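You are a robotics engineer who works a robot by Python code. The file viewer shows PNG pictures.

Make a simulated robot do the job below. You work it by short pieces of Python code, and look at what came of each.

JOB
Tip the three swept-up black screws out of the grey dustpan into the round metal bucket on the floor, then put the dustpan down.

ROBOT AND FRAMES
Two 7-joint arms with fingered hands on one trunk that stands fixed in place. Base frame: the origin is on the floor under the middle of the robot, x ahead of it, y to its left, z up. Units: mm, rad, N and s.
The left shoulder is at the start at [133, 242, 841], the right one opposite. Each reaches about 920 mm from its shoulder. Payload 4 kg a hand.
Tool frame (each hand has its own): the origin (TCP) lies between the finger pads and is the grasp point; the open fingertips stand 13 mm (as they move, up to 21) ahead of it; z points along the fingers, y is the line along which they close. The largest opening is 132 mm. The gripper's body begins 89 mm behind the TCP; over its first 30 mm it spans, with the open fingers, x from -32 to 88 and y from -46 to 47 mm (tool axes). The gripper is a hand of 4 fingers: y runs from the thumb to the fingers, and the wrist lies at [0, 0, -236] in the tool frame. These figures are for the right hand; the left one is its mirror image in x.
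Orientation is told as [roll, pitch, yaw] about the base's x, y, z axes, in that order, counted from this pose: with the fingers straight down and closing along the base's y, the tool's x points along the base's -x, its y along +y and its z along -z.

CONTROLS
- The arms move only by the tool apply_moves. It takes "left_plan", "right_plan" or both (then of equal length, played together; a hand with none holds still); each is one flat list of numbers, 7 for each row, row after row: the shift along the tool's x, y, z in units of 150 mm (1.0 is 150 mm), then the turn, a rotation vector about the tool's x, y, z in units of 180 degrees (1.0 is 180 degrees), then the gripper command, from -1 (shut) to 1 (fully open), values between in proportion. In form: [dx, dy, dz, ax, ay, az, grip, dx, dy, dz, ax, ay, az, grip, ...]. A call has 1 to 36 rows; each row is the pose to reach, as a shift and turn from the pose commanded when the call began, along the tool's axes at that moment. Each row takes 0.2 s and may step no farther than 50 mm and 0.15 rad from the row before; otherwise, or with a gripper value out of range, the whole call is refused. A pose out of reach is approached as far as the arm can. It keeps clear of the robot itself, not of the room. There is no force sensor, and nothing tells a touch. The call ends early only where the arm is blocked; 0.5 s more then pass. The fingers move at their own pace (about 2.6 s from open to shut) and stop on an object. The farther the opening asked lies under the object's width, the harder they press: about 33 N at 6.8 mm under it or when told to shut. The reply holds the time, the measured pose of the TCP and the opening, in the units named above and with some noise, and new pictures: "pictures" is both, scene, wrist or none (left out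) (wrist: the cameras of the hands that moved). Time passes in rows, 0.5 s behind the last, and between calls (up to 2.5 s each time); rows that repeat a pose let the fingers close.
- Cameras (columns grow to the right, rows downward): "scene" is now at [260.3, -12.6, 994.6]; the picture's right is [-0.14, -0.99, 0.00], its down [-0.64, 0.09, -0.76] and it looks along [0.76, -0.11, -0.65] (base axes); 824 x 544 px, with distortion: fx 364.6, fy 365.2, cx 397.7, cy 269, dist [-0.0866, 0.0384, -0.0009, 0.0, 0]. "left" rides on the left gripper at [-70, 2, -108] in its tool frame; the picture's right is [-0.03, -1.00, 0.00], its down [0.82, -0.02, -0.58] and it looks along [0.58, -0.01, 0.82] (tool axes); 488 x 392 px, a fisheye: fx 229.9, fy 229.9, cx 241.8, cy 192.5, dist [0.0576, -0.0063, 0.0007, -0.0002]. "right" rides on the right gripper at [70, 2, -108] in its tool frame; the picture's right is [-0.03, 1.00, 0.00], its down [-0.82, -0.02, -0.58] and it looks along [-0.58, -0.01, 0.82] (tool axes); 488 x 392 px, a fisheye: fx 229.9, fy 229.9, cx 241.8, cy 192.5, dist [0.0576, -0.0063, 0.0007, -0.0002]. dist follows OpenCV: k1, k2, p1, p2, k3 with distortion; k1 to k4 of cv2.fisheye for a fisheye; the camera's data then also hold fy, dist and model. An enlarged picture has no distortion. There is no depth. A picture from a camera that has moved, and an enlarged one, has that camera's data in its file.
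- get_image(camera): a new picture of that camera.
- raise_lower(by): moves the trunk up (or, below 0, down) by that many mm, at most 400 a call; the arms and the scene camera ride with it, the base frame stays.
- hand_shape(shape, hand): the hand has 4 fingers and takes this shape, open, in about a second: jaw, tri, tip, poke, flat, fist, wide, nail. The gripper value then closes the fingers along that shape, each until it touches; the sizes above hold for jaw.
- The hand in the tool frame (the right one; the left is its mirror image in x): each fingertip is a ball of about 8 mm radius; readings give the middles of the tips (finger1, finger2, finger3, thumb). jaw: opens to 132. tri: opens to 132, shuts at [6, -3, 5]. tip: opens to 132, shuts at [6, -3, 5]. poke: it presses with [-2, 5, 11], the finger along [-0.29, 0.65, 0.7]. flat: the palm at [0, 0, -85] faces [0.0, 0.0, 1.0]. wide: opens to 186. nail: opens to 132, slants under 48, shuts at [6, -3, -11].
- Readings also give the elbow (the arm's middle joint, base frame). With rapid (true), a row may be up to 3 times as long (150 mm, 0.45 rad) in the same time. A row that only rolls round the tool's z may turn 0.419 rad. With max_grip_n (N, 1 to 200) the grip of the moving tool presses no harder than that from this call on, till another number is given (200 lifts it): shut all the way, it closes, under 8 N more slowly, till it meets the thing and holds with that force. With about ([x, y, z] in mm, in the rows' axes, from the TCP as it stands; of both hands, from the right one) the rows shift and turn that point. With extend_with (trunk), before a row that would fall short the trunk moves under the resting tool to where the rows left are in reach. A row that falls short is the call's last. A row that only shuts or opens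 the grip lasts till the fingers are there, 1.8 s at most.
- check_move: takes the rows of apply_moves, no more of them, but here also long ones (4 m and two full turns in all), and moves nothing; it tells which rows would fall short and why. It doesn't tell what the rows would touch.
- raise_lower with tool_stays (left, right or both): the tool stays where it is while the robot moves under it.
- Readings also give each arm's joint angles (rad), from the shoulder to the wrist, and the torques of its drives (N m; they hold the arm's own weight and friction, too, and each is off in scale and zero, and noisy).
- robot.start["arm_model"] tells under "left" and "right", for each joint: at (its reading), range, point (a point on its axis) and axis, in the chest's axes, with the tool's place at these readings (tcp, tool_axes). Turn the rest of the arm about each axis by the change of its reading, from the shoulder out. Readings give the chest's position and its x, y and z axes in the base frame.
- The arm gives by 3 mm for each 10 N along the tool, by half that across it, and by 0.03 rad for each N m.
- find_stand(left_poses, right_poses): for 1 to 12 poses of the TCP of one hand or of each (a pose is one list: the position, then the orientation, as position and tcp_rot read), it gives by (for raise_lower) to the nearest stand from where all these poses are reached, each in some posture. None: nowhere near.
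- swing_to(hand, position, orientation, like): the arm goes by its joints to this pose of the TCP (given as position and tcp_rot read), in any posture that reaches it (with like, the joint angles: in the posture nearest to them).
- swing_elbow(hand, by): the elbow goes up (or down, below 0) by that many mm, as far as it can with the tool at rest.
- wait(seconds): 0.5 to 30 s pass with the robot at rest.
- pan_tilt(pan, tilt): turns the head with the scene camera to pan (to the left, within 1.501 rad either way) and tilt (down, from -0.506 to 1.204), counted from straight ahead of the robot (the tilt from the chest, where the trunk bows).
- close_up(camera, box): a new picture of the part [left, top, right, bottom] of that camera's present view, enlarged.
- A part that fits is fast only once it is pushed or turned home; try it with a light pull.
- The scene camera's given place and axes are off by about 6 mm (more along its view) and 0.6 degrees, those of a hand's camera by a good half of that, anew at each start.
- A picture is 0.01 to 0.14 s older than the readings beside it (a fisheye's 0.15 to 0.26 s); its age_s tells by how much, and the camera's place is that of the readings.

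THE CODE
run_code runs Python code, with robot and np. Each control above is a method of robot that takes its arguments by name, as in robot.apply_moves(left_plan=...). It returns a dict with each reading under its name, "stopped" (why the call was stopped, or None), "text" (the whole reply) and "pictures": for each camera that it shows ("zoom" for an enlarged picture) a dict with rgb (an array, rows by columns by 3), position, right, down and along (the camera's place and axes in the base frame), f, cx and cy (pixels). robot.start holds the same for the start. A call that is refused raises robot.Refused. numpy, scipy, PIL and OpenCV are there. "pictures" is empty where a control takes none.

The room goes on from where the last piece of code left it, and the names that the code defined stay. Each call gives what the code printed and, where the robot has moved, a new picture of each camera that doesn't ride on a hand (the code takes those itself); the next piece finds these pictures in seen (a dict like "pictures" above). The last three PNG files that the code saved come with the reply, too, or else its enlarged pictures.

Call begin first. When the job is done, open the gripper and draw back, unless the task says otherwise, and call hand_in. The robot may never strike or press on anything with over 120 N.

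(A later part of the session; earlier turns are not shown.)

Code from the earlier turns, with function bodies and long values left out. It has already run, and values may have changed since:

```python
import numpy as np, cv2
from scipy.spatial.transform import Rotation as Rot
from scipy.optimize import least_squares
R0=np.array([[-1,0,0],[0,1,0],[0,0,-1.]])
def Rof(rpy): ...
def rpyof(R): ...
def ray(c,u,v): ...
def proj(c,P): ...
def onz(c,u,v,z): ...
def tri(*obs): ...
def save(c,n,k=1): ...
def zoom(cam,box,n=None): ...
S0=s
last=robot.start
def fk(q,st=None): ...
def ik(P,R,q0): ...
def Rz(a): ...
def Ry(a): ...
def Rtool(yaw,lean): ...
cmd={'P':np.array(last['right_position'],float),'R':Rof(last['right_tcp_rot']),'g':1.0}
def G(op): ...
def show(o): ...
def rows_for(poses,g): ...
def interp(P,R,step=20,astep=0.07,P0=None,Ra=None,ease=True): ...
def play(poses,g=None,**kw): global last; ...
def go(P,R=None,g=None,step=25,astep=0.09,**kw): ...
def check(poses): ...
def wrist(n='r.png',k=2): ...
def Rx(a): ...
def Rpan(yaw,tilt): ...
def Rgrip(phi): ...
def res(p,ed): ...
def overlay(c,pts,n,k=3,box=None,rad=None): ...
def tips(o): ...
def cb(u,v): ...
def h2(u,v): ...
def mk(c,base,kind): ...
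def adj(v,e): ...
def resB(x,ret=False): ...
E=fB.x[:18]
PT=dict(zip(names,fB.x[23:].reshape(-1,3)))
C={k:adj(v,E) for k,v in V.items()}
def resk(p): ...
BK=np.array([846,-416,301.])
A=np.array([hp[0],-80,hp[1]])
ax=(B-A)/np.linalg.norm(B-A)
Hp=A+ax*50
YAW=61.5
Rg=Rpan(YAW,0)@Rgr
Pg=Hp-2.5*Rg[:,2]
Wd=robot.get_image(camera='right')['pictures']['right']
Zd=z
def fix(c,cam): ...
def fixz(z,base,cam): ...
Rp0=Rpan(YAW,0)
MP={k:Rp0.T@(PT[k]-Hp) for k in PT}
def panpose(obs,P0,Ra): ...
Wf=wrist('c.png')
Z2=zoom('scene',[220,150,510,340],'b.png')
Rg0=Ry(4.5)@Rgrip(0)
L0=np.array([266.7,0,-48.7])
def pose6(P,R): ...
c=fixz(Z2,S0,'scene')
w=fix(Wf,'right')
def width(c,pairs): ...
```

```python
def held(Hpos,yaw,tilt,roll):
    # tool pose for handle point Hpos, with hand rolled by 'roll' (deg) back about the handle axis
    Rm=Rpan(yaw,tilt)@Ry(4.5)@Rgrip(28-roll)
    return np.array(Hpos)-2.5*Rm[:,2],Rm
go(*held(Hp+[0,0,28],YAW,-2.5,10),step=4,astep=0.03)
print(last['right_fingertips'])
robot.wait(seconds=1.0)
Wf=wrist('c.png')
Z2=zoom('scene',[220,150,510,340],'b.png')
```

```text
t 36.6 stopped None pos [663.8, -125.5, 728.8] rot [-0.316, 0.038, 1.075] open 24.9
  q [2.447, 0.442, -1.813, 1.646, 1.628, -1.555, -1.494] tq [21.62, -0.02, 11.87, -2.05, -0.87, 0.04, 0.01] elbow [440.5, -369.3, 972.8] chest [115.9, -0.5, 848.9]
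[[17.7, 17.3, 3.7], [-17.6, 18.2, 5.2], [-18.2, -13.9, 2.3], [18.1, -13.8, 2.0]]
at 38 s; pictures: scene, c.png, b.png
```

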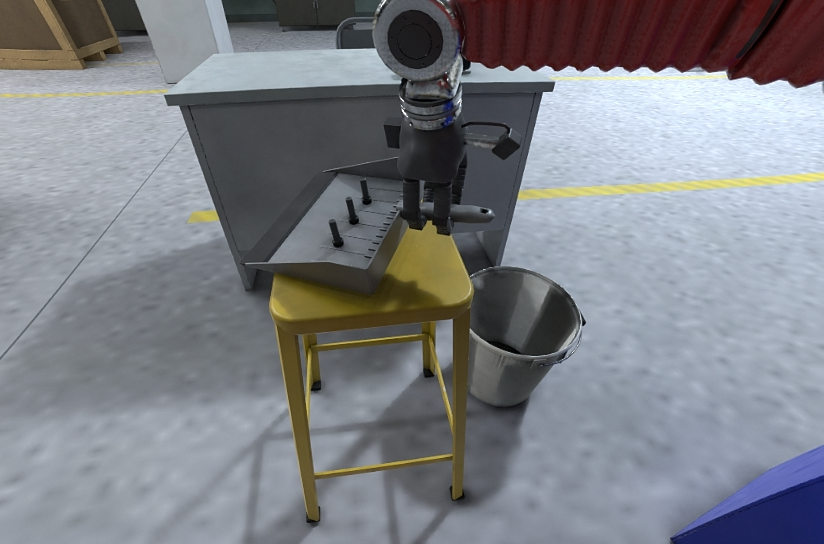

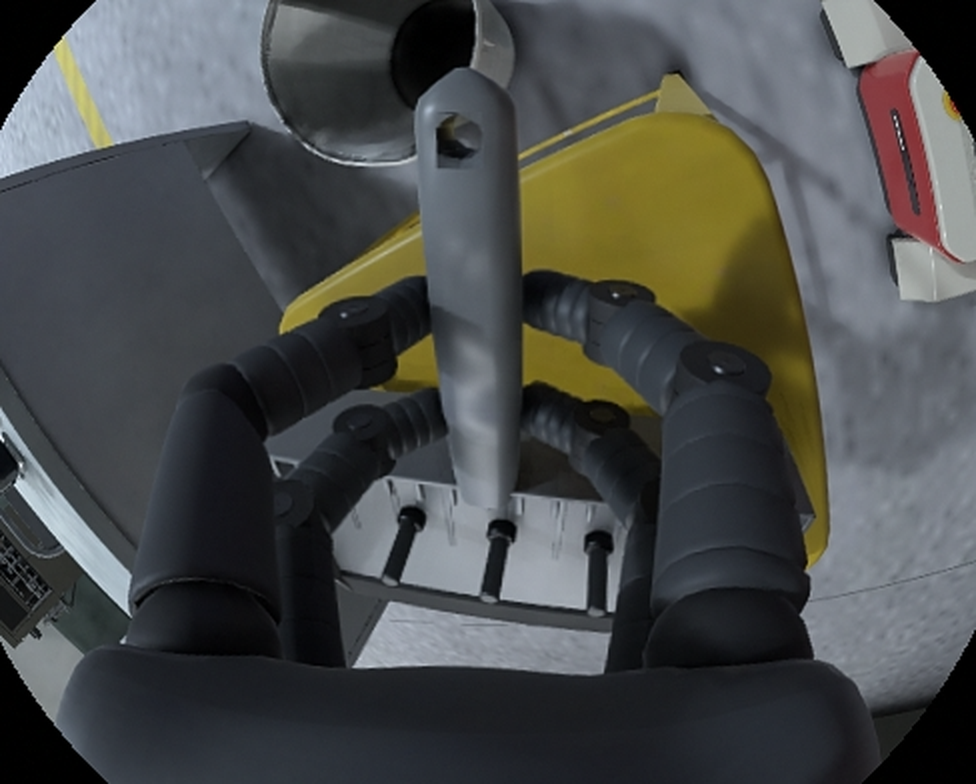

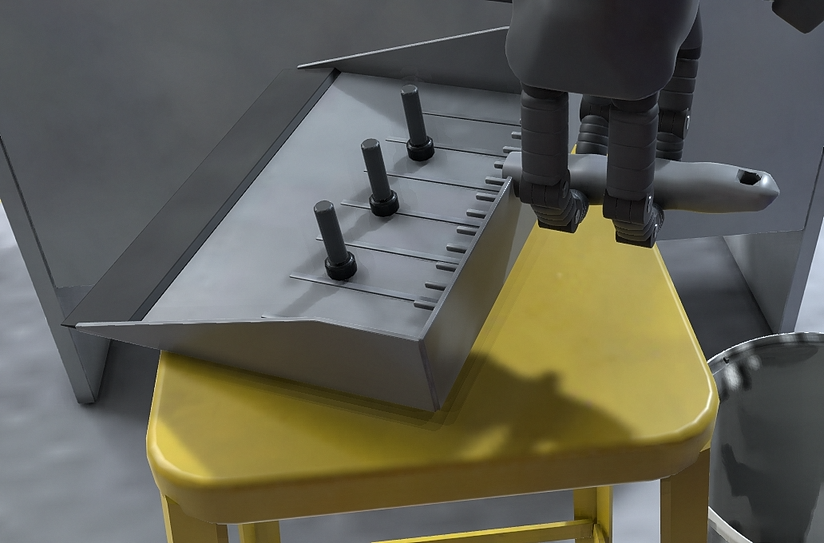

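```python
go(*held(Hp+[0,0,0],YAW,0,22),step=3,astep=0.025)
print(last['right_fingertips'])
Z2=zoom('scene',[220,150,510,340],'a.png')
play([(cmd['P'],cmd['R'])]*4,g=G(22))
play([(cmd['P'],cmd['R'])]*4,g=G(30))
play([(cmd['P'],cmd['R'])]*3,g=G(52))
Z2=zoom('scene',[220,150,510,340],'b.png')
Rv=Rpan(YAW,0)@Rgrip(0)
go(cmd['P']-70*cmd['R'][:,2],Rv,step=15)
robot.wait(seconds=0.5)
Wg=wrist('c.png')
```

```text
t 40.6 stopped None pos [662.7, -125.0, 702.5] rot [-0.111, 0.068, 1.074] open 23.2
  q [2.351, 0.426, -1.778, 1.487, 1.754, -1.59, -1.623] tq [20.51, -0.82, 11.0, -0.74, 0.11, -0.34, -0.38] elbow [453.6, -363.1, 943.6] chest [115.9, -0.5, 848.9]
[[18.3, 16.6, 3.8], [-17.6, 17.2, 4.1], [-18.5, -14.3, 2.2], [17.8, -14.0, 3.2]]
t 41.9 stopped None pos [664.0, -123.7, 700.1] rot [-0.105, 0.081, 1.072] open 23.6
  q [2.351, 0.417, -1.78, 1.473, 1.759, -1.604, -1.63] tq [21.88, 0.54, 10.96, -1.8, -0.12, -0.23, -0.22] elbow [453.2, -360.5, 944.2] chest [116.1, -0.5, 848.9]
t 43.4 stopped None pos [663.7, -124.9, 700.4] rot [-0.105, 0.083, 1.072] open 30.2
  q [2.351, 0.415, -1.78, 1.471, 1.761, -1.606, -1.63] tq [20.66, -0.26, 10.39, -1.41, -0.15, -0.07, -0.12] elbow [453.2, -360.5, 944.2] chest [115.9, -0.5, 848.9]
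t 44.6 stopped None pos [663.7, -124.9, 700.4] rot [-0.103, 0.083, 1.072] open 52.3
  q [2.351, 0.415, -1.78, 1.471, 1.761, -1.606, -1.63] tq [20.75, 0.05, 10.35, -1.06, -0.14, -0.15, -0.15] elbow [453.2, -360.5, 944.2] chest [115.9, -0.5, 848.9]
t 46.4 stopped None pos [659.7, -115.5, 769.8] rot [0.001, 0.005, 1.075] open 52.4
  q [2.389, 0.428, -1.682, 1.372, 1.89, -1.679, -1.703] tq [20.27, -0.12, 10.14, -1.42, 0.04, -0.04, -0.11] elbow [441.3, -361.5, 963.8] chest [114.6, 0.2, 851.5]
at 47 s; pictures: scene, a.png, b.png, c.png
```

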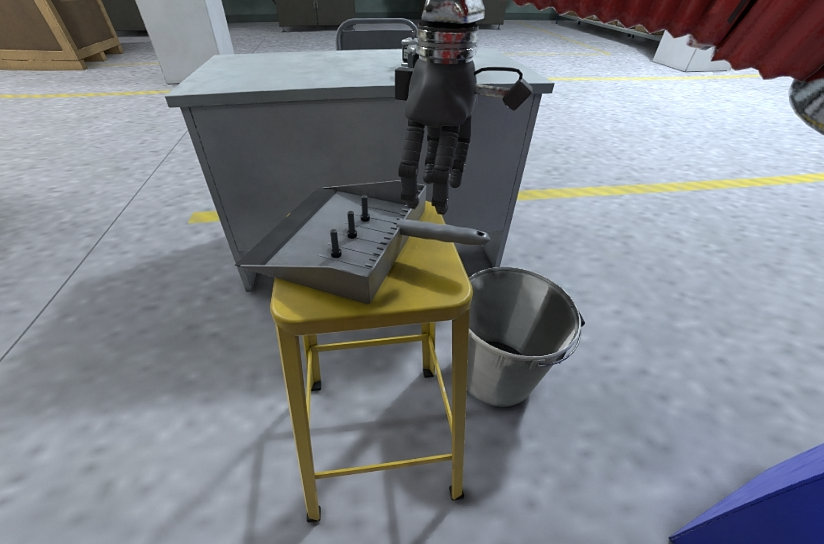

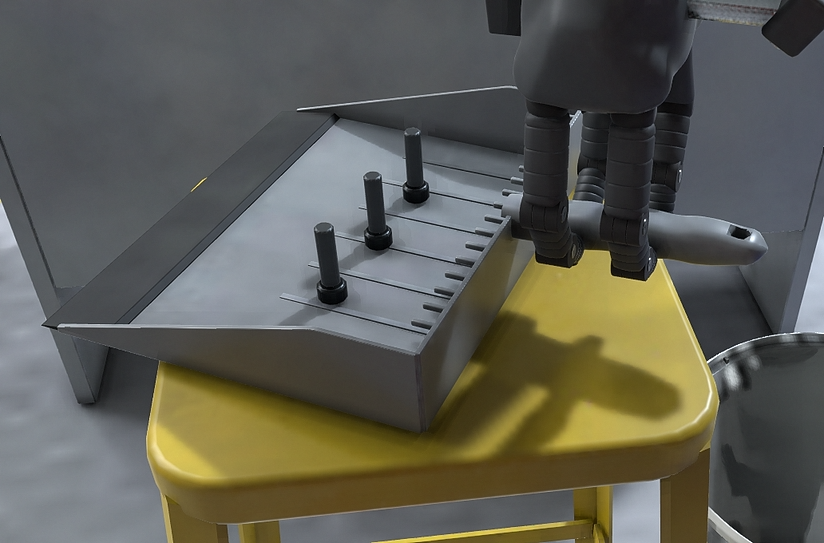

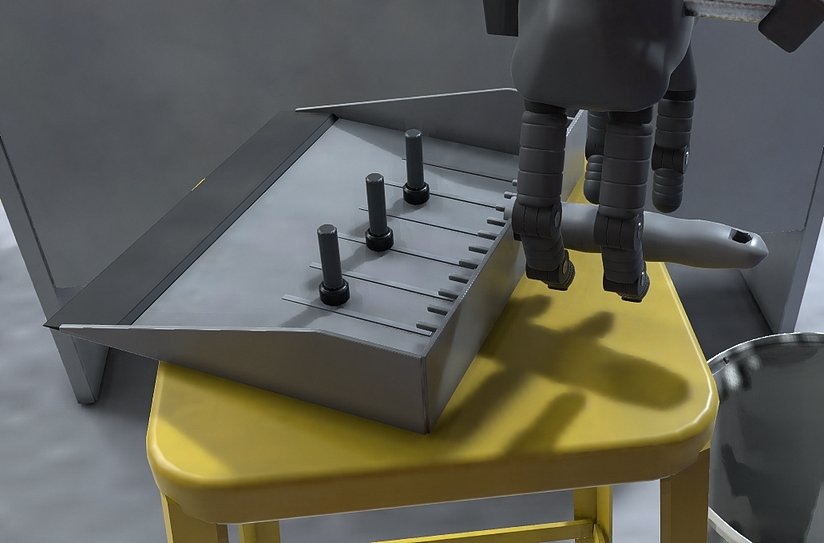

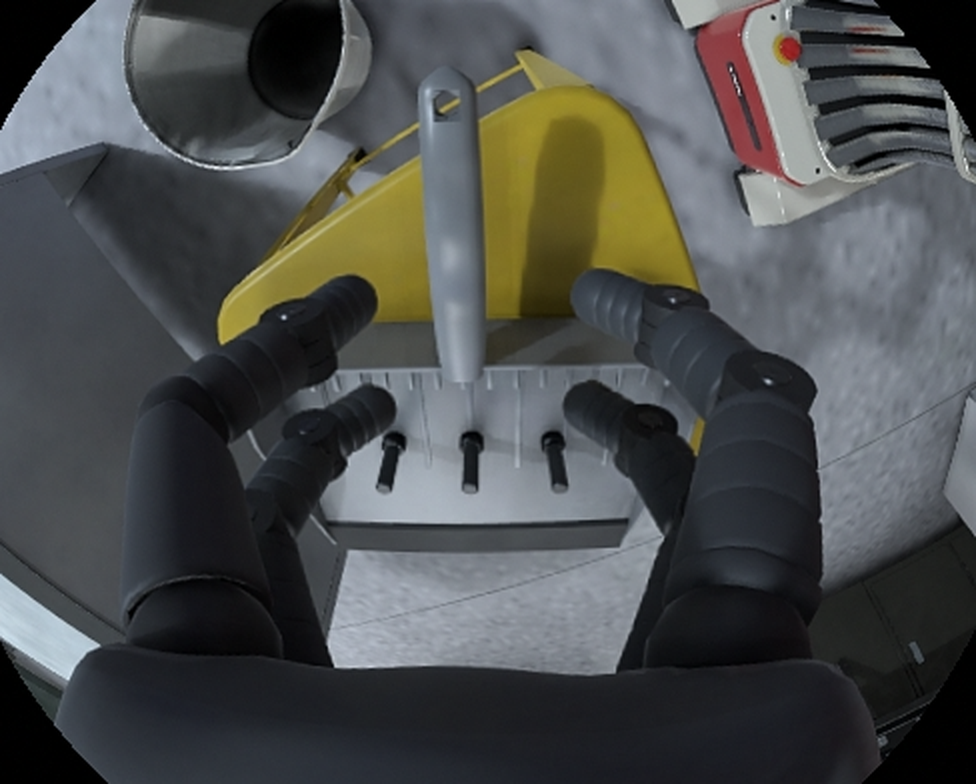

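```python
st_hi=last
o=robot.raise_lower(by=-75,tool_stays='right'); last=o; print(o['text'])
print(fk(o['right_joint angles'])[2][1])
```

```text
clock: 48.8
left_position: [523.0, 258.4, 858.5]
left_tcp_rot: [-0.004, 0.1, 0.001]
left_opening: 132.0
left_shape: jaw
left_fingertips: [[-18.1, 74.6, 4.9], [18.6, 73.9, 5.7], [17.6, -73.7, 4.8], [-17.1, -73.8, 5.2]]
left_joint angles: [2.964, 0.819, -1.717, 1.66, -0.871, 2.012, -0.613]
left_joint torques: [12.15, -4.5, 6.99, -3.5, 0.16, -0.16, -0.11]
left_elbow: [343.7, 481.9, 955.3]
right_position: [659.5, -118.8, 770.9]
right_tcp_rot: [0.0, 0.005, 1.075]
right_opening: 52.4
right_shape: jaw
right_fingertips: [[18.5, 33.2, 4.4], [-18.1, 33.0, 4.9], [-18.4, -34.1, 4.8], [18.2, -34.0, 4.8]]
right_joint angles: [2.618, 0.429, -1.593, 1.365, 1.955, -1.82, -1.665]
right_joint torques: [19.24, -0.69, 9.57, -1.62, -0.04, 0.05, -0.21]
right_elbow: [459.8, -361.4, 918.7]
trunk travel left (down, up): [-5.0, 751.0]
chest position: [144.7, 0.7, 778.2]
chest axes: [[0.8342, 0.0, -0.5515], [0.0, 1.0, 0.0], [0.5515, 0.0, 0.8342]]
head pan, tilt: [-0.141, 0.702]
the left hand was carried 35.0 mm aside
[ 160.517 -241.7    768.942]
at 49 s; pictures: scene
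```

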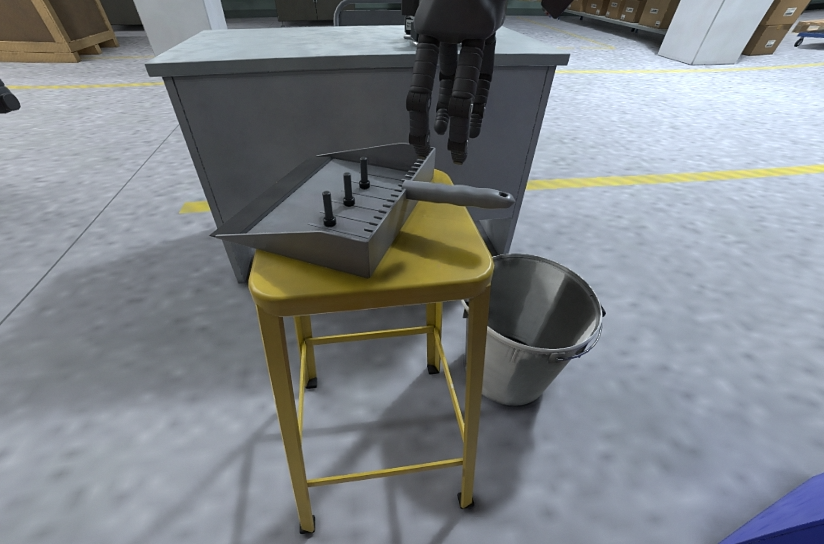

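```python
L0=np.array([250,0,-45.])
qs=np.array([2.2,0.7,-2.0,1.1,1.4,-1.4,-2.0])
for lean in (0,8,15,22):
  for off in (50,80):
    s_=''
    for yaw in (0,15,30,45,60,75):
        qq=qs;mt=None;lev=None
        for tilt in range(0,85,5):
            Rp=Rpan(yaw,tilt); lip=BK+[0,0,30]-Rz(yaw/2)@[off,0,0]; P=lip-Rp@L0
            qq,e=ik(P,Rp@Ry(-lean)@R0,qq)
            if e<2:
                mt=tilt
                if lev is None: lev=tilt
        s_+=f' yaw{yaw}:{lev}-{mt}'
    print('lean',lean,'off',off,s_)
```

```text
lean 0 off 50  yaw0:0-40 yaw15:0-40 yaw30:0-45 yaw45:0-45 yaw60:5-45 yaw75:40-55
lean 0 off 80  yaw0:0-45 yaw15:0-45 yaw30:0-45 yaw45:0-50 yaw60:5-55 yaw75:30-70
lean 8 off 50  yaw0:0-45 yaw15:0-45 yaw30:0-45 yaw45:0-50 yaw60:10-50 yaw75:45-60
lean 8 off 80  yaw0:0-50 yaw15:0-50 yaw30:0-50 yaw45:0-55 yaw60:10-60 yaw75:35-75
lean 15 off 50  yaw0:0-50 yaw15:0-50 yaw30:0-50 yaw45:0-50 yaw60:15-55 yaw75:45-65
lean 15 off 80  yaw0:0-50 yaw15:0-55 yaw30:0-55 yaw45:0-55 yaw60:15-65 yaw75:40-80
lean 22 off 50  yaw0:0-55 yaw15:0-55 yaw30:0-55 yaw45:0-55 yaw60:20-55 yaw75:50-70
lean 22 off 80  yaw0:0-55 yaw15:0-55 yaw30:0-60 yaw45:0-60 yaw60:20-65 yaw75:45-80
at 49 s; pictures: none, as the robot has not moved
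```

```python
o=robot.pan_tilt(pan=-0.9,tilt=0.85); Sb=o['pictures']['scene']; save(Sb,'a.png')
o=robot.pan_tilt(pan=-0.2,tilt=0.62); last=o
Hp2=A+ax*36
Rv=Rpan(YAW,0)@Rgrip(0)
go(Hp2+[0,0,35],Rv,g=G(44),step=12)
robot.wait(seconds=0.5)
Wg=robot.get_image(camera='right')['pictures']['right']
Zg=zoom('right',[160,60,320,240],'b.png')
```

```text
t 53.1 stopped None pos [669.1, -116.3, 729.8] rot [0.001, 0.005, 1.075] open 43.4
  q [2.55, 0.433, -1.604, 1.389, 1.904, -1.766, -1.663] tq [20.07, 0.37, 10.31, -1.27, -0.06, 0.05, -0.09] elbow [467.6, -362.1, 897.6] chest [144.8, 0.7, 778.2]
at 54 s; pictures: scene, a.png, b.png
```

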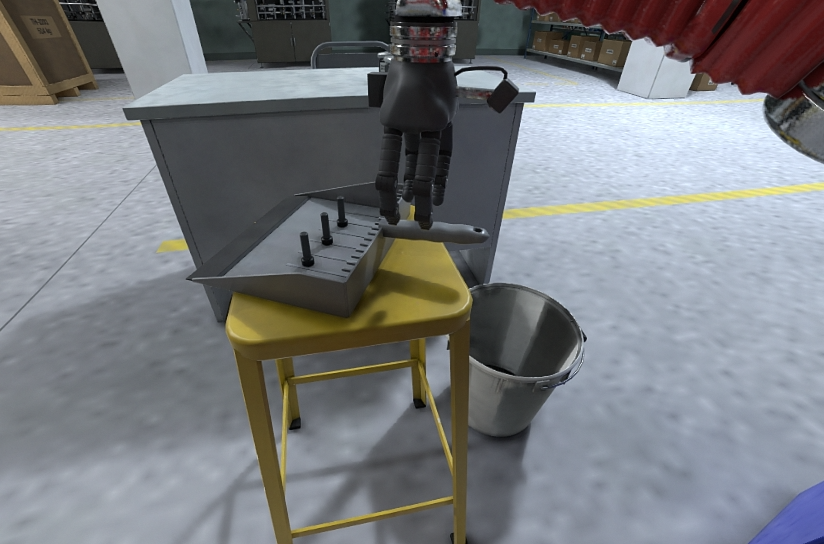

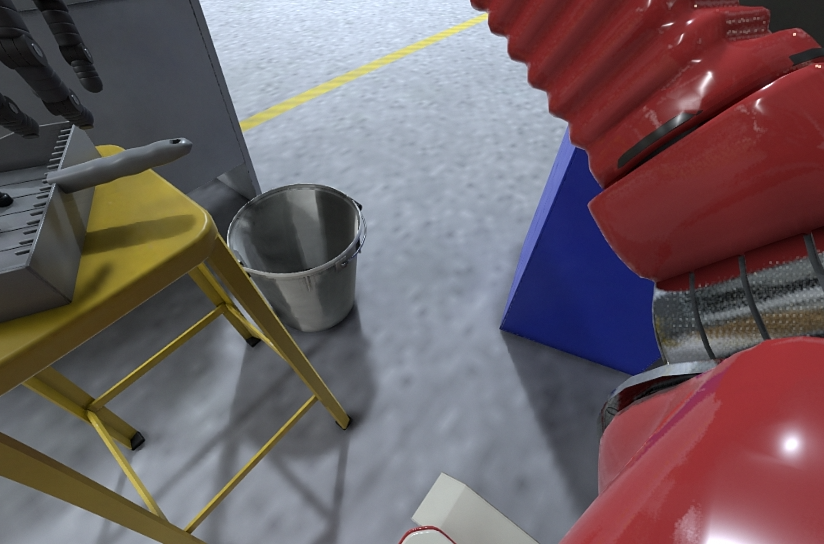

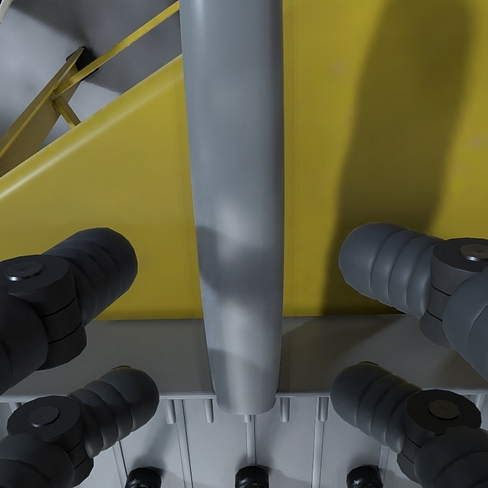

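```python
print('bin foot',onz(fix(Sb,'scene'),500,328,0), onz(C['ZL'],207,345,0))
for uv in [(340,402),(410,472),(283,487)]:
    for zz in (500,600,700): print(uv,zz,onz(C['ZL'],*uv,zz))
Pg2=Hp2+[0,0,3.0]
go(Pg2,Rv,step=8)
play([(Pg2,Rv)]*3,g=G(30))
z=zoom('scene',[330,170,500,290],'a.png')
play([(Pg2,Rv)]*5,g=G(21))
print(last['right_fingertips'])
play([(Pg2,Rv)]*6,g=-1)
print(last['right_fingertips'])
robot.wait(seconds=0.5)
We=wrist('c.png')
z=zoom('scene',[170,150,510,350],'b.png')
```

```text
bin foot [ 359.684 -671.463    0.   ] [ 338.867 -666.74     0.   ]
(340, 402) 500 [ 291.505 -857.826  500.   ]
(340, 402) 600 [ 345.826 -696.272  600.   ]
(340, 402) 700 [ 400.147 -534.719  700.   ]
(410, 472) 500 [  -52.856 -1477.265   500.   ]
(410, 472) 600 [   60.847 -1208.895   600.   ]
(410, 472) 700 [ 174.549 -940.525  700.   ]
(283, 487) 500 [-181.366 -985.668  500.   ]
(283, 487) 600 [ -45.503 -802.069  600.   ]
(283, 487) 700 [  90.36 -618.47  700.  ]
t 55.1 stopped None pos [667.7, -112.9, 697.9] rot [0.001, 0.005, 1.075] open 43.5
  q [2.494, 0.452, -1.627, 1.449, 1.871, -1.707, -1.639] tq [20.72, 0.37, 10.37, -1.42, 0.03, -0.07, -0.18] elbow [467.9, -369.9, 882.6] chest [143.1, 0.3, 780.7]
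t 56.4 stopped None pos [667.5, -113.0, 698.4] rot [0.001, 0.005, 1.075] open 29.8
  q [2.496, 0.454, -1.627, 1.449, 1.871, -1.707, -1.639] tq [20.13, -0.18, 10.47, -1.24, 0.01, -0.03, -0.12] elbow [469.6, -366.5, 883.8] chest [142.9, 0.3, 780.8]
t 58.5 stopped None pos [667.6, -113.0, 698.1] rot [0.001, 0.002, 1.073] open 23.1
  q [2.494, 0.454, -1.627, 1.449, 1.871, -1.705, -1.637] tq [21.21, -0.16, 10.68, -1.53, 0.01, -0.06, -0.2] elbow [472.3, -367.3, 882.4] chest [143.0, 0.3, 780.8]
[[17.9, 15.8, 4.8], [-17.6, 15.5, 3.6], [-18.5, -18.2, 3.9], [18.5, -16.7, 4.1]]
t 59.9 stopped None pos [667.6, -113.0, 697.7] rot [0.001, 0.002, 1.073] open 23.8
  q [2.494, 0.452, -1.627, 1.447, 1.871, -1.707, -1.639] tq [21.24, -0.17, 11.03, -1.3, 0.05, 0.02, -0.12] elbow [470.0, -368.4, 882.1] chest [143.1, 0.3, 780.8]
[[18.1, 14.8, 3.0], [-17.6, 14.7, 3.0], [-18.2, -15.6, 3.0], [18.2, -16.9, 3.6]]
at 60 s; pictures: scene, a.png, c.png, b.png
```

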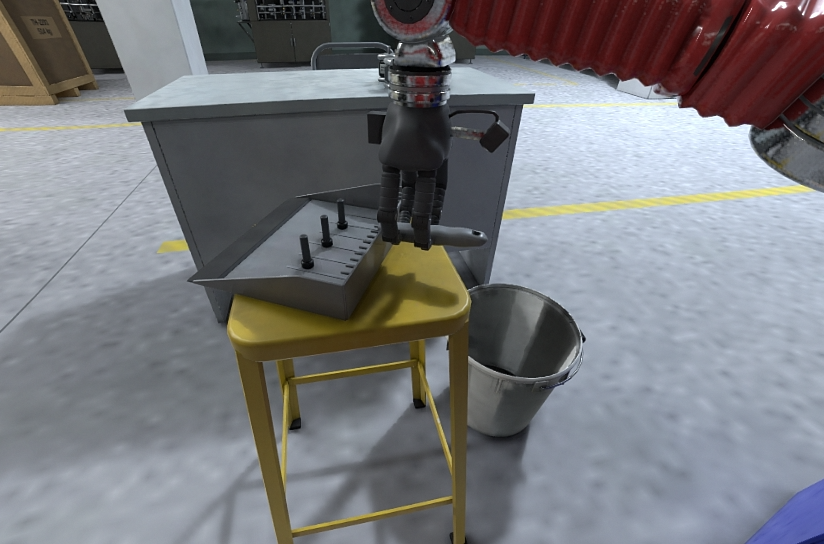

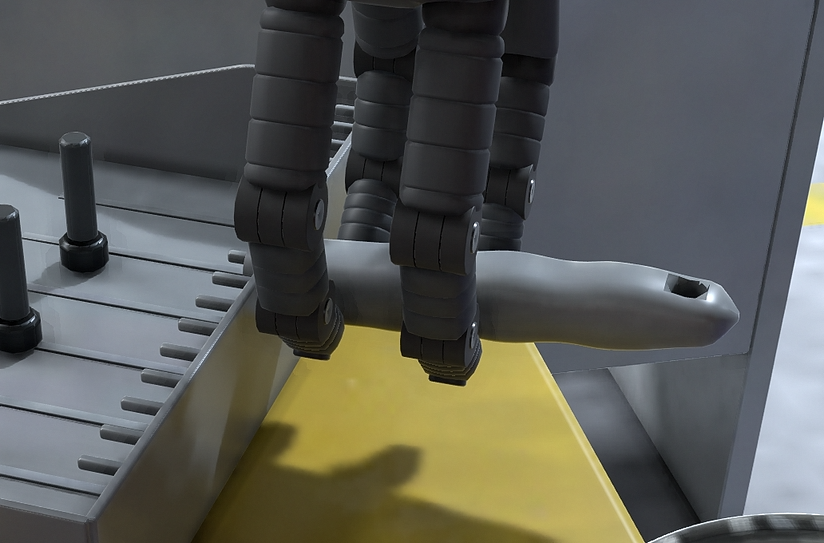

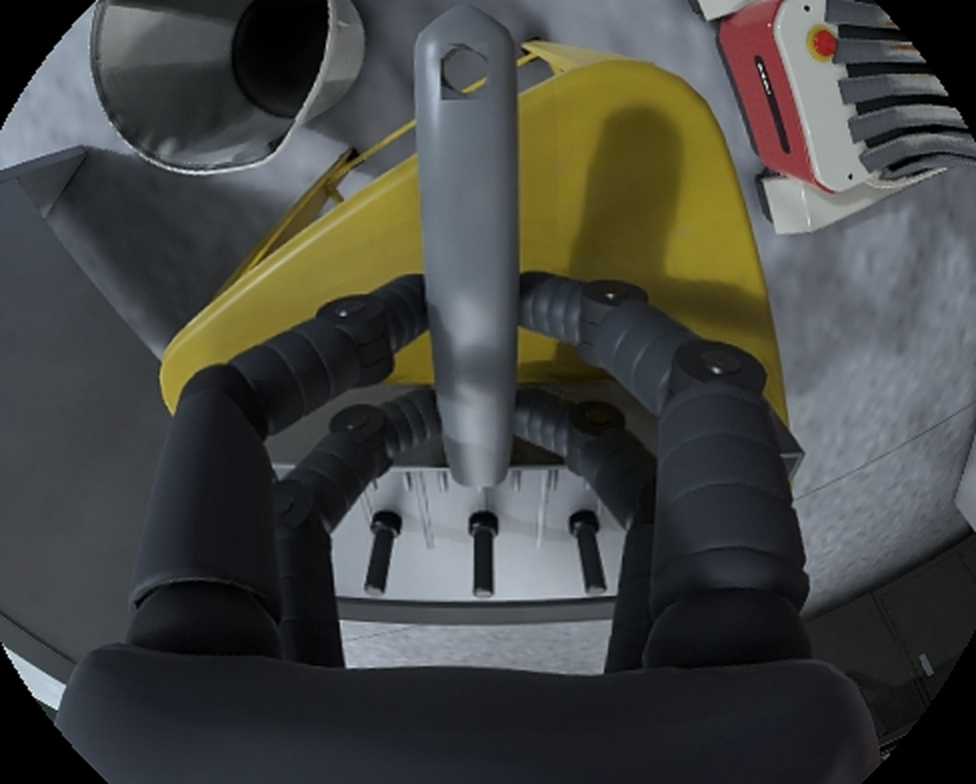

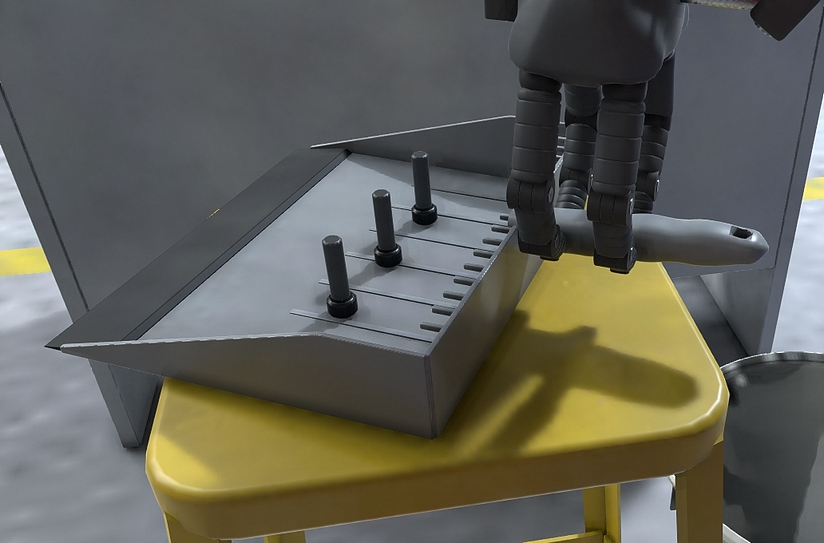

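```python
def Rh(yaw,tilt,roll=0): return Rpan(yaw,tilt)@Rx(roll)@R0
go(Pg2+[0,0,25],Rh(YAW,-3),step=4,astep=0.02)
print(last['right_fingertips'])
robot.wait(seconds=0.5)
Sx=robot.get_image(camera='scene')['pictures']['scene']
Z3=zoom('scene',[170,130,510,330],'a.png')
o=robot.wait(seconds=3); print(o['right_fingertips'])
Z4=zoom('scene',[170,130,510,330],'b.png')
Wh=wrist('c.png')
```

```text
t 62.7 stopped None pos [669.9, -113.8, 725.1] rot [-0.004, -0.049, 1.075] open 23.9
  q [2.515, 0.473, -1.585, 1.445, 1.881, -1.714, -1.646] tq [22.43, -0.09, 12.91, -2.02, 0.12, 0.28, -0.16] elbow [462.1, -376.8, 890.3] chest [143.1, 0.3, 780.8]
[[18.1, 14.8, 3.0], [-17.6, 14.7, 3.0], [-18.2, -15.6, 3.0], [18.2, -14.5, 3.2]]
[[18.1, 14.8, 3.0], [-17.6, 14.7, 3.0], [-18.2, -15.6, 3.0], [17.9, -15.6, 3.8]]
at 66 s; pictures: scene, a.png, b.png, c.png
```

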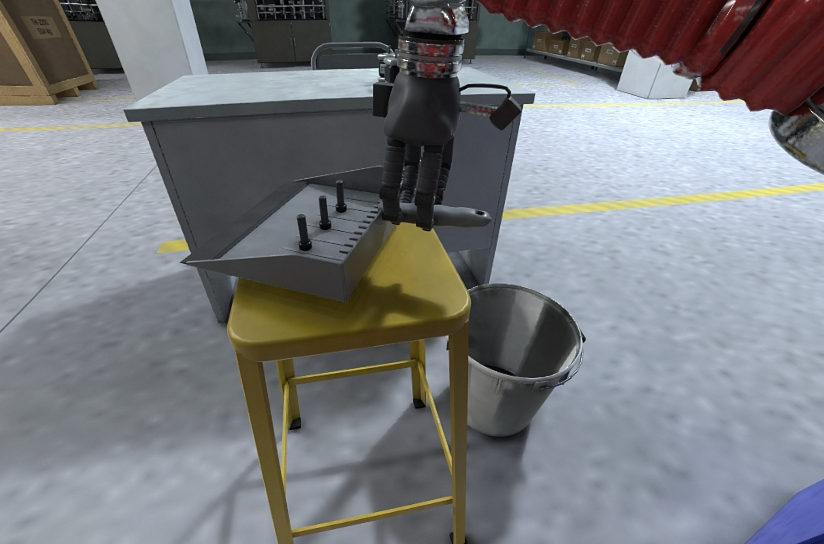

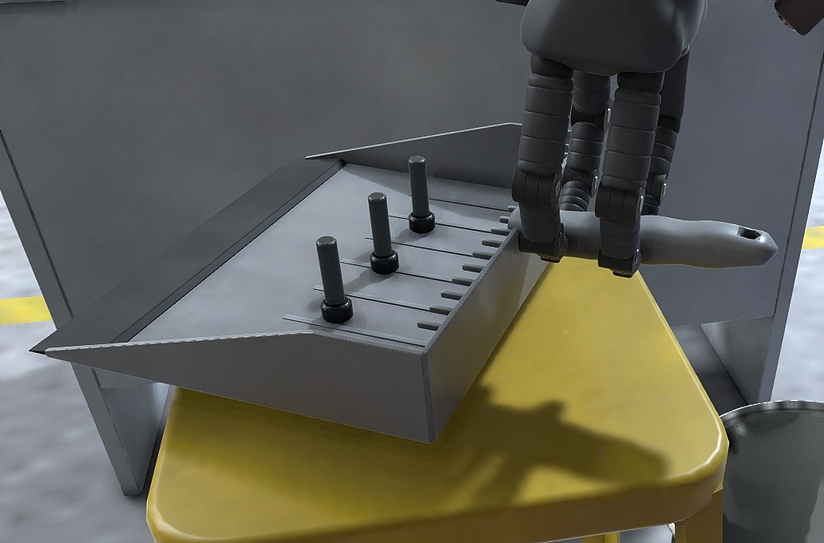

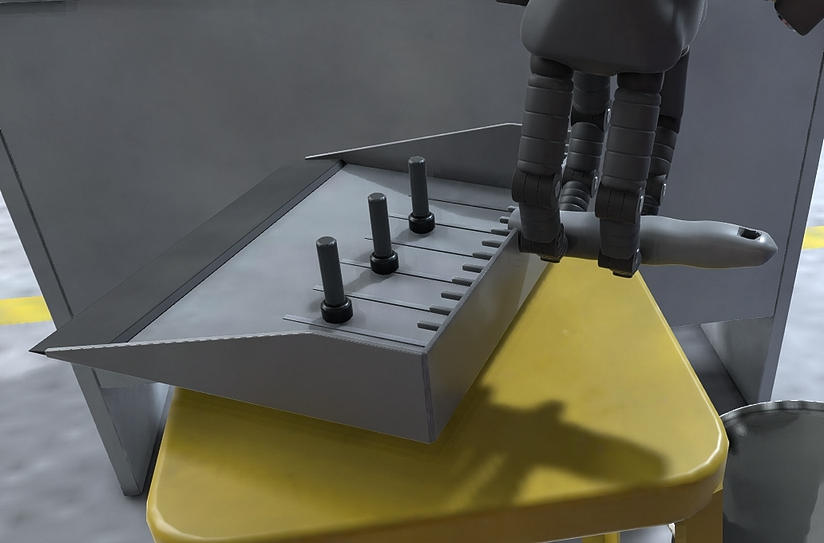

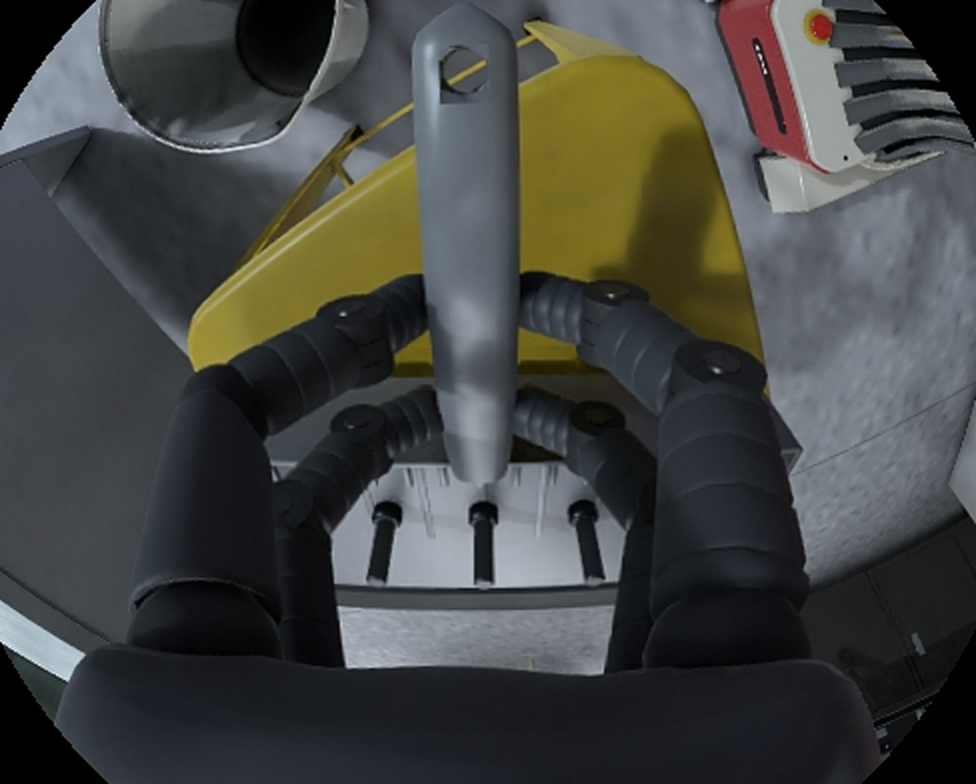

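```python
c=fixz(Z4,Sx,'scene');w=fix(Wh,'right')
P_,R_=panpose([(c,'s1',326,240),(c,'s2',377,196),(c,'s3',417,159),(c,'nbt',425,351),(c,'nbb',431,443),(c,'nlip',29,351),(c,'fside',306,157),(c,'hole',750,233),(c,'tip',777,248),
 (w,'s1',*h2(594,579)),(w,'s2',*h2(484,583)),(w,'s3',*h2(378,580)),(w,'hole',*h2(465,73))],Hp+[0,0,25],Rp0)
lip_now=P_+R_@((MP['nlip']+MP['flip'])/2)
Lh=Rpan(YAW,-3).T@(lip_now-cmd['P']); print('lip in hand-level axes',Lh)
def at_lip(lip,yaw,tilt,roll=0):
    Rp=Rpan(yaw,tilt)@Rx(roll); return np.array(lip)-Rp@Lh, Rp@R0
def fdir(y): return Rz(y)@np.array([1.,0,0])
way=[(Pg2+[0,0,50],Rh(YAW,-7)),(np.array([610,-520,745.]),Rh(35,-7)),at_lip(BK+[0,0,110]-55*fdir(35),35,-7),
     at_lip(BK+[0,0,35]-55*fdir(35),35,10),at_lip(BK+[0,0,30]-60*fdir(35),40,30),at_lip(BK+[0,0,25]-65*fdir(30),45,45)]
qq=np.array(last['right_joint angles'])
for P,R in way:
    qq,e=ik(P,R,qq); print(P.round(),qq.round(2),round(e,1),'elbow',fk(qq)[2][3].round(),'wrist',fk(qq)[2][5].round())
check(way)
```

```text
pan at [ 662.574 -123.632  723.798] roll,pitch,yaw [-0.345 -0.22  61.349] rms 0.5
{'nbb': [580.0, -21.0, 678.0], 'fbb': [793.0, -138.0, 678.0], 'nlip': [685.0, 168.0, 677.0], 'flip': [900.0, 52.0, 677.0]}
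lip in hand-level axes [250.025  -1.651 -59.524]
[ 670. -112.  748.] [ 2.53  0.5  -1.55  1.45  1.9  -1.69 -1.65] 0.0 elbow [ 460. -384.  895.] wrist [ 656. -137.  983.]
[ 610. -520.  745.] [ 2.61  1.23 -1.59  1.4   1.71 -1.9  -1.96] 0.0 elbow [ 292. -564.  838.] wrist [ 586. -537.  980.]
[ 591. -593.  440.] [ 2.15  1.39 -1.86  1.41  1.69 -1.19 -2.19] 0.0 elbow [ 253. -584.  763.] wrist [ 567. -609.  674.]
[ 607. -581.  438.] [ 2.18  1.16 -1.92  1.27  1.59 -1.42 -2.07] 0.0 elbow [ 327. -555.  766.] wrist [ 640. -558.  671.]
[ 653. -569.  508.] [ 2.24  0.81 -2.    0.9   1.54 -1.75 -2.21] 0.0 elbow [ 423. -478.  783.] wrist [ 743. -493.  712.]
[ 693. -543.  545.] [ 2.15  0.42 -2.1   0.36  1.45 -1.89 -2.51] 0.1 elbow [ 492. -363.  756.] wrist [ 811. -424.  712.]
every row is in reach
right fingertips at the last pose, as now bent (base frame): [[672.0, -545.0, 557.0], [690.0, -527.0, 531.0], [712.0, -549.0, 531.0], [693.0, -567.0, 557.0]]
at 66 s; pictures: scene
```

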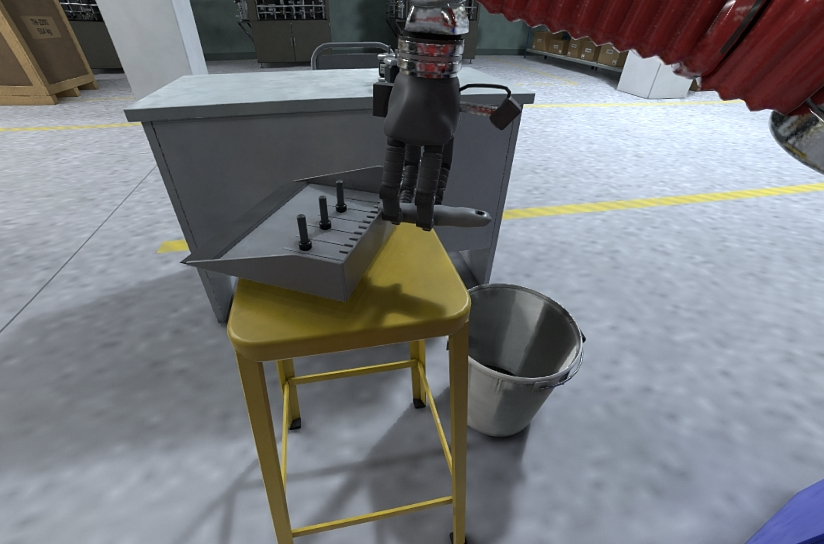

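```python
robot.pan_tilt(pan=-0.45,tilt=0.62)
go(Pg2+[0,0,45],Rh(YAW,-7),step=8,astep=0.03)
go(np.array([590,-520,743.]),Rh(25,-7),step=18,astep=0.04)
print(last['right_fingertips'])
Wh=wrist('c.png')
```

```text
t 68.6 stopped None pos [669.4, -113.7, 743.8] rot [-0.002, -0.117, 1.076] open 23.9
  q [2.525, 0.504, -1.543, 1.457, 1.89, -1.696, -1.648] tq [21.62, 0.66, 13.3, -1.47, 0.19, 0.58, -0.1] elbow [456.0, -385.4, 893.2] chest [143.2, 0.3, 780.7]
t 75.9 stopped None pos [589.6, -522.6, 743.3] rot [0.0, -0.117, 0.439] open 23.4
  q [2.658, 1.283, -1.606, 1.497, 1.714, -1.915, -1.761] tq [14.0, -8.81, 12.22, -0.5, 0.09, 0.59, -0.18] elbow [274.3, -571.5, 831.7] chest [145.2, 0.4, 779.1]
[[18.1, 14.8, 3.0], [-17.6, 14.7, 3.0], [-17.8, -15.5, 4.0], [18.6, -16.9, 3.5]]
at 76 s; pictures: scene, c.png
```

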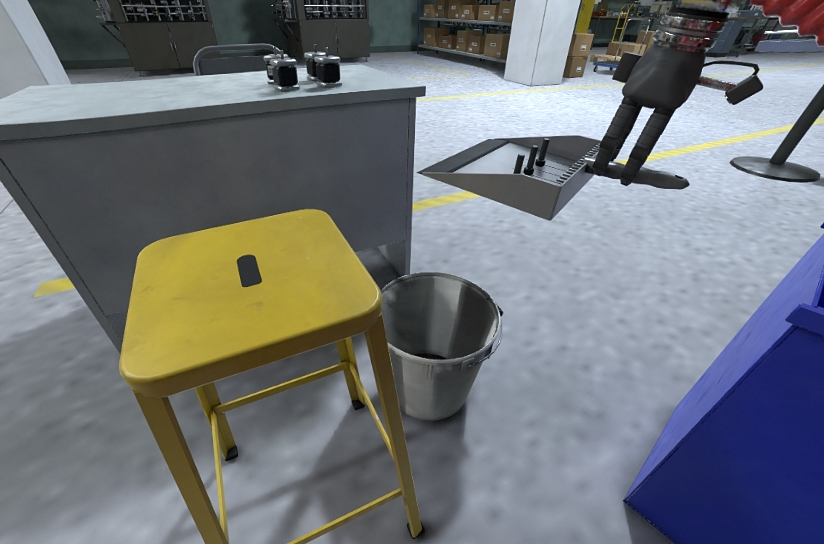

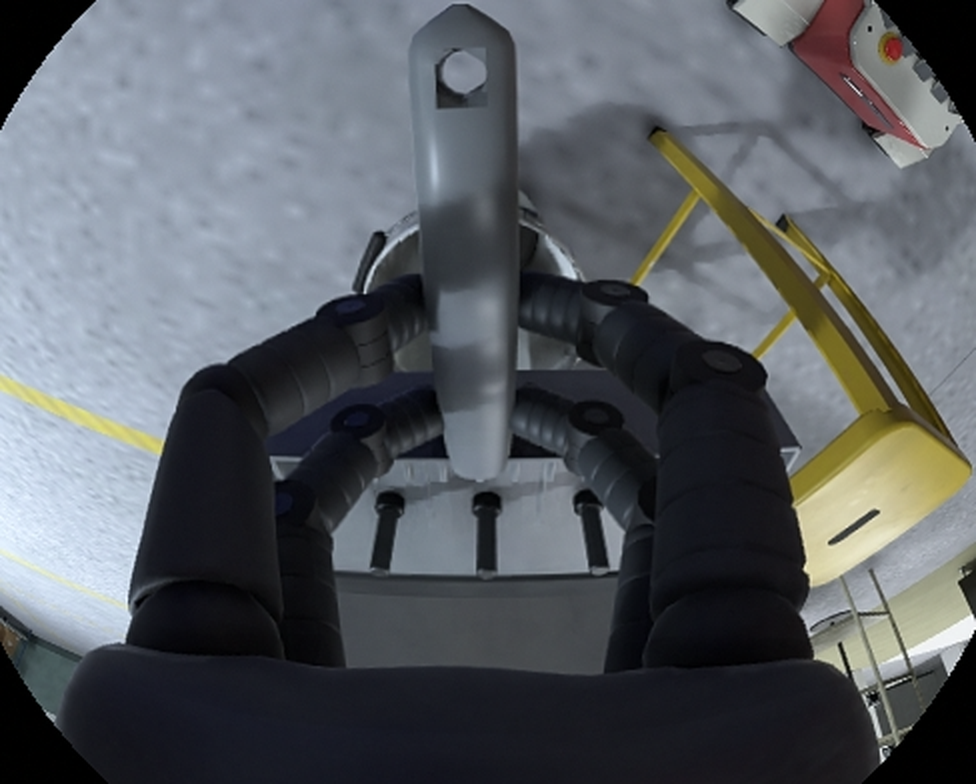

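```python
Sx=seen['scene']
print('bin top corner',tri((fix(Sx,'scene'),788,319),(C['ZL'],340,402)))
go(*at_lip(BK+[0,0,170]-50*fdir(25),25,-10),step=18,astep=0.04)
print(last['right_fingertips'])
Wh=wrist('c.png')
Sx=robot.get_image(camera='scene')['pictures']['scene']
Z5=zoom('scene',[350,200,660,430],'a.png')
```

```text
bin top corner (array([ 360.734, -652.471,  612.169]), [12.9, 12.9])
t 80.6 stopped None pos [567.6, -548.0, 486.5] rot [0.0, -0.173, 0.439] open 23.4
  q [2.203, 1.524, -1.768, 1.71, 1.595, -1.26, -1.833] tq [11.77, -0.04, 14.41, 0.24, 0.32, 0.59, -0.19] elbow [205.6, -593.0, 766.0] chest [143.7, -1.7, 781.5]
[[18.1, 14.8, 3.0], [-17.6, 14.7, 3.0], [-17.8, -15.5, 4.0], [18.6, -16.9, 3.5]]
at 81 s; pictures: scene, c.png, a.png
```

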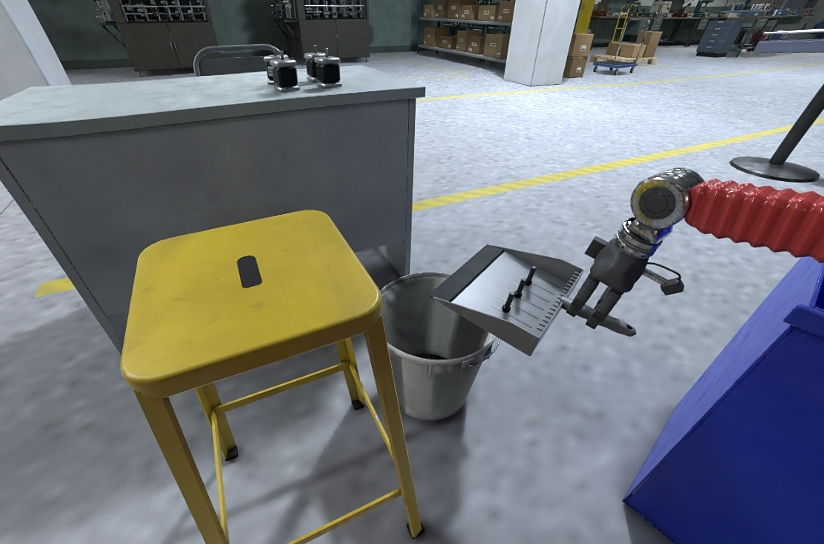

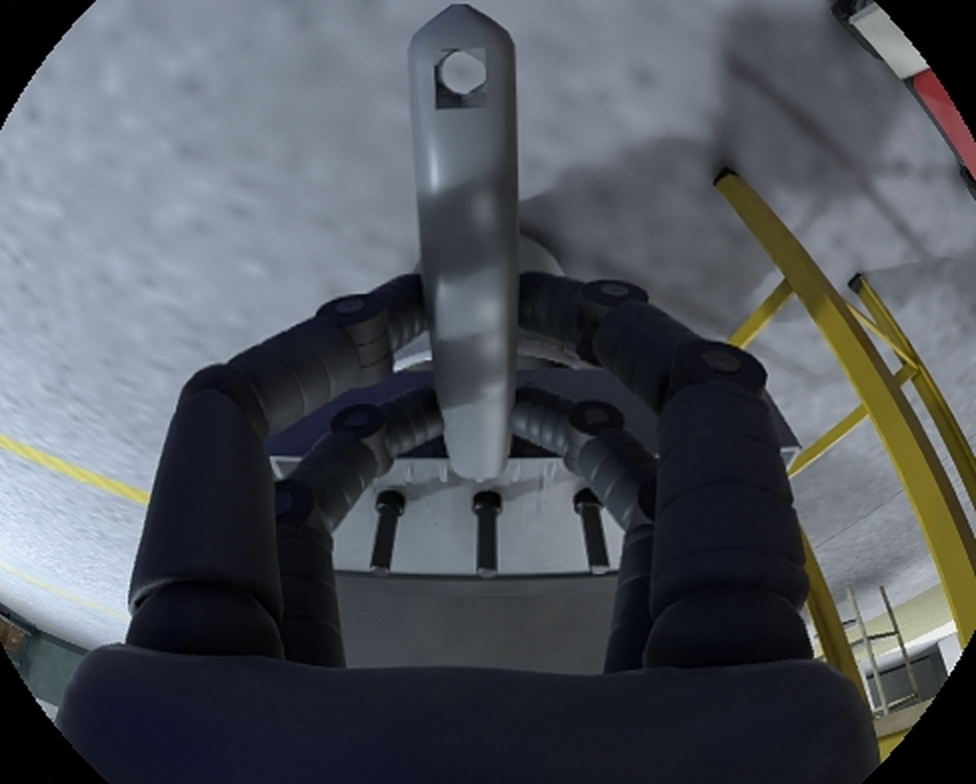

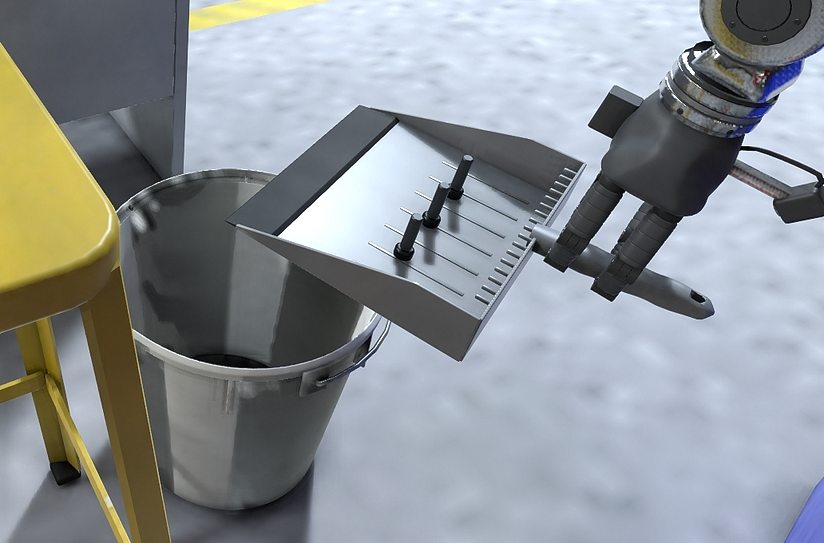

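```python
c=fixz(Z5,Sx,'scene');w=fix(Wh,'right')
Ra=Rpan(25,-4)
P_,R_=panpose([(c,'nbt',481,320),(c,'nbb',461,362),(c,'fbt',586,163),(c,'nlip',226,221),(c,'flip',360,105),(c,'fside',372,108),(c,'hole',698,298),(c,'tip',715,313),
 (w,'nbt',*h2(801,449)),(w,'hole',*h2(461,78))],cmd['P']+Ra@[-14,0,0],Ra)
lip_now=P_+R_@((MP['nlip']+MP['flip'])/2)
Lh=Rpan(25,-10).T@(lip_now-cmd['P']); print('lip',lip_now,'in hand-level axes',Lh)
ring=[BK+158*fdir(a) for a in range(0,360,8)]
overlay(c,ring,'a.png',1)
way=[at_lip(BK+[0,0,45]-45*fdir(25),25,5),at_lip(BK+[0,0,28]-50*fdir(28),30,20),at_lip(BK+[0,0,25]-55*fdir(30),35,32),at_lip(BK+[0,0,20]-62*fdir(30),45,45)]
qq=np.array(last['right_joint angles'])
for P,R in way:
    qq,e=ik(P,R,qq); print(P.round(),qq.round(2),round(e,1),'elbow',fk(qq)[2][3].round(),'wrist',fk(qq)[2][5].round())
```

```text
pan at [ 556.296 -552.725  484.24 ] roll,pitch,yaw [ 0.2   -4.767 24.841] rms 0.52
{'nbb': [554.0, -419.0, 443.0], 'fbb': [656.0, -640.0, 441.0], 'nlip': [750.0, -330.0, 460.0], 'flip': [854.0, -551.0, 457.0]}
lip [ 801.847 -440.565  458.697] in hand-level axes [247.497  -5.254 -71.571]
[ 585. -532.  439.] [ 2.14  1.27 -1.84  1.53  1.56 -1.38 -1.75] 0.0 elbow [ 292. -573.  763.] wrist [ 604. -523.  674.]
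[ 619. -539.  481.] [ 2.2   1.02 -1.87  1.23  1.57 -1.67 -1.89] 0.0 elbow [ 371. -529.  775.] wrist [ 689. -499.  703.]
[ 654. -538.  518.] [ 2.21  0.76 -1.93  0.9   1.54 -1.85 -2.09] 0.0 elbow [ 435. -468.  780.] wrist [ 757. -466.  718.]
[ 701. -531.  547.] [ 2.11  0.35 -2.06  0.24  1.41 -1.9  -2.56] 0.5 elbow [ 500. -341.  747.] wrist [ 818. -413.  714.]
at 81 s; pictures: a.png
```

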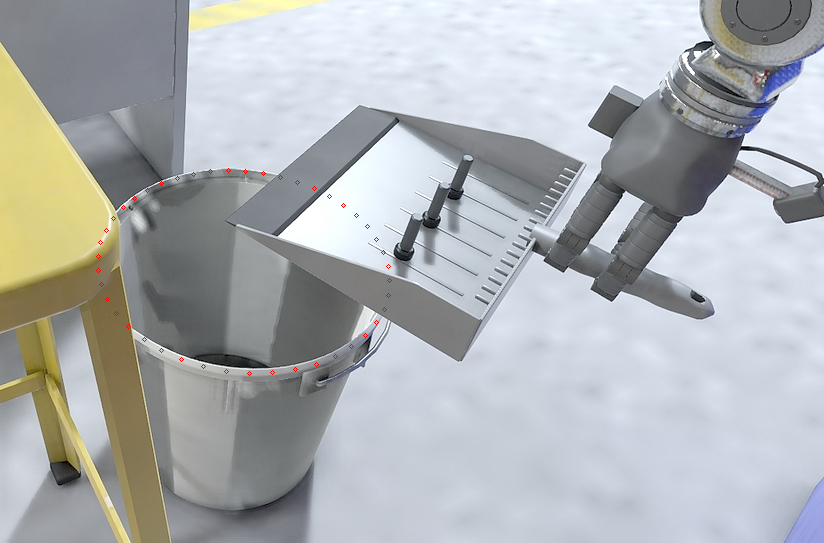

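```python
def lip_path(a,b,n):
    # a,b = (lip,yaw,tilt)
    out=[]
    for t in np.arange(1,n+1)/n:
        t=t*t*(3-2*t)
        out.append(at_lip(a[0]+(b[0]-a[0])*t,a[1]+(b[1]-a[1])*t,a[2]+(b[2]-a[2])*t))
    return out
k0=(cmd['P']+Rpan(25,-10)@Lh,25,-10)
k1=(BK+[0,0,42]-45*fdir(25),25,5)
play(lip_path(k0,k1,18))
Z5=zoom('scene',[350,200,660,430],'a.png')
k2=(BK+[0,0,25]-50*fdir(28),30,18)
play(lip_path(k1,k2,16))
Z5=zoom('scene',[350,200,660,430],'b.png')
Wh=wrist('c.png')
```

```text
t 84.5 stopped None pos [585.2, -533.2, 435.9] rot [0.001, 0.083, 0.436] open 23.4
  q [2.204, 1.267, -1.934, 1.52, 1.588, -1.349, -1.758] tq [15.34, -1.41, 12.73, 0.17, 0.05, 0.11, -0.13] elbow [292.3, -570.8, 768.7] chest [143.0, 0.5, 783.2]
t 88.2 stopped None pos [613.9, -543.6, 471.7] rot [-0.003, 0.308, 0.52] open 23.0
  q [2.224, 1.052, -1.93, 1.26, 1.597, -1.6, -1.895] tq [17.39, -1.2, 10.91, -0.69, 0.07, -0.18, -0.2] elbow [360.4, -535.0, 779.4] chest [143.0, 0.6, 783.2]
at 88 s; pictures: scene, a.png, b.png, c.png
```

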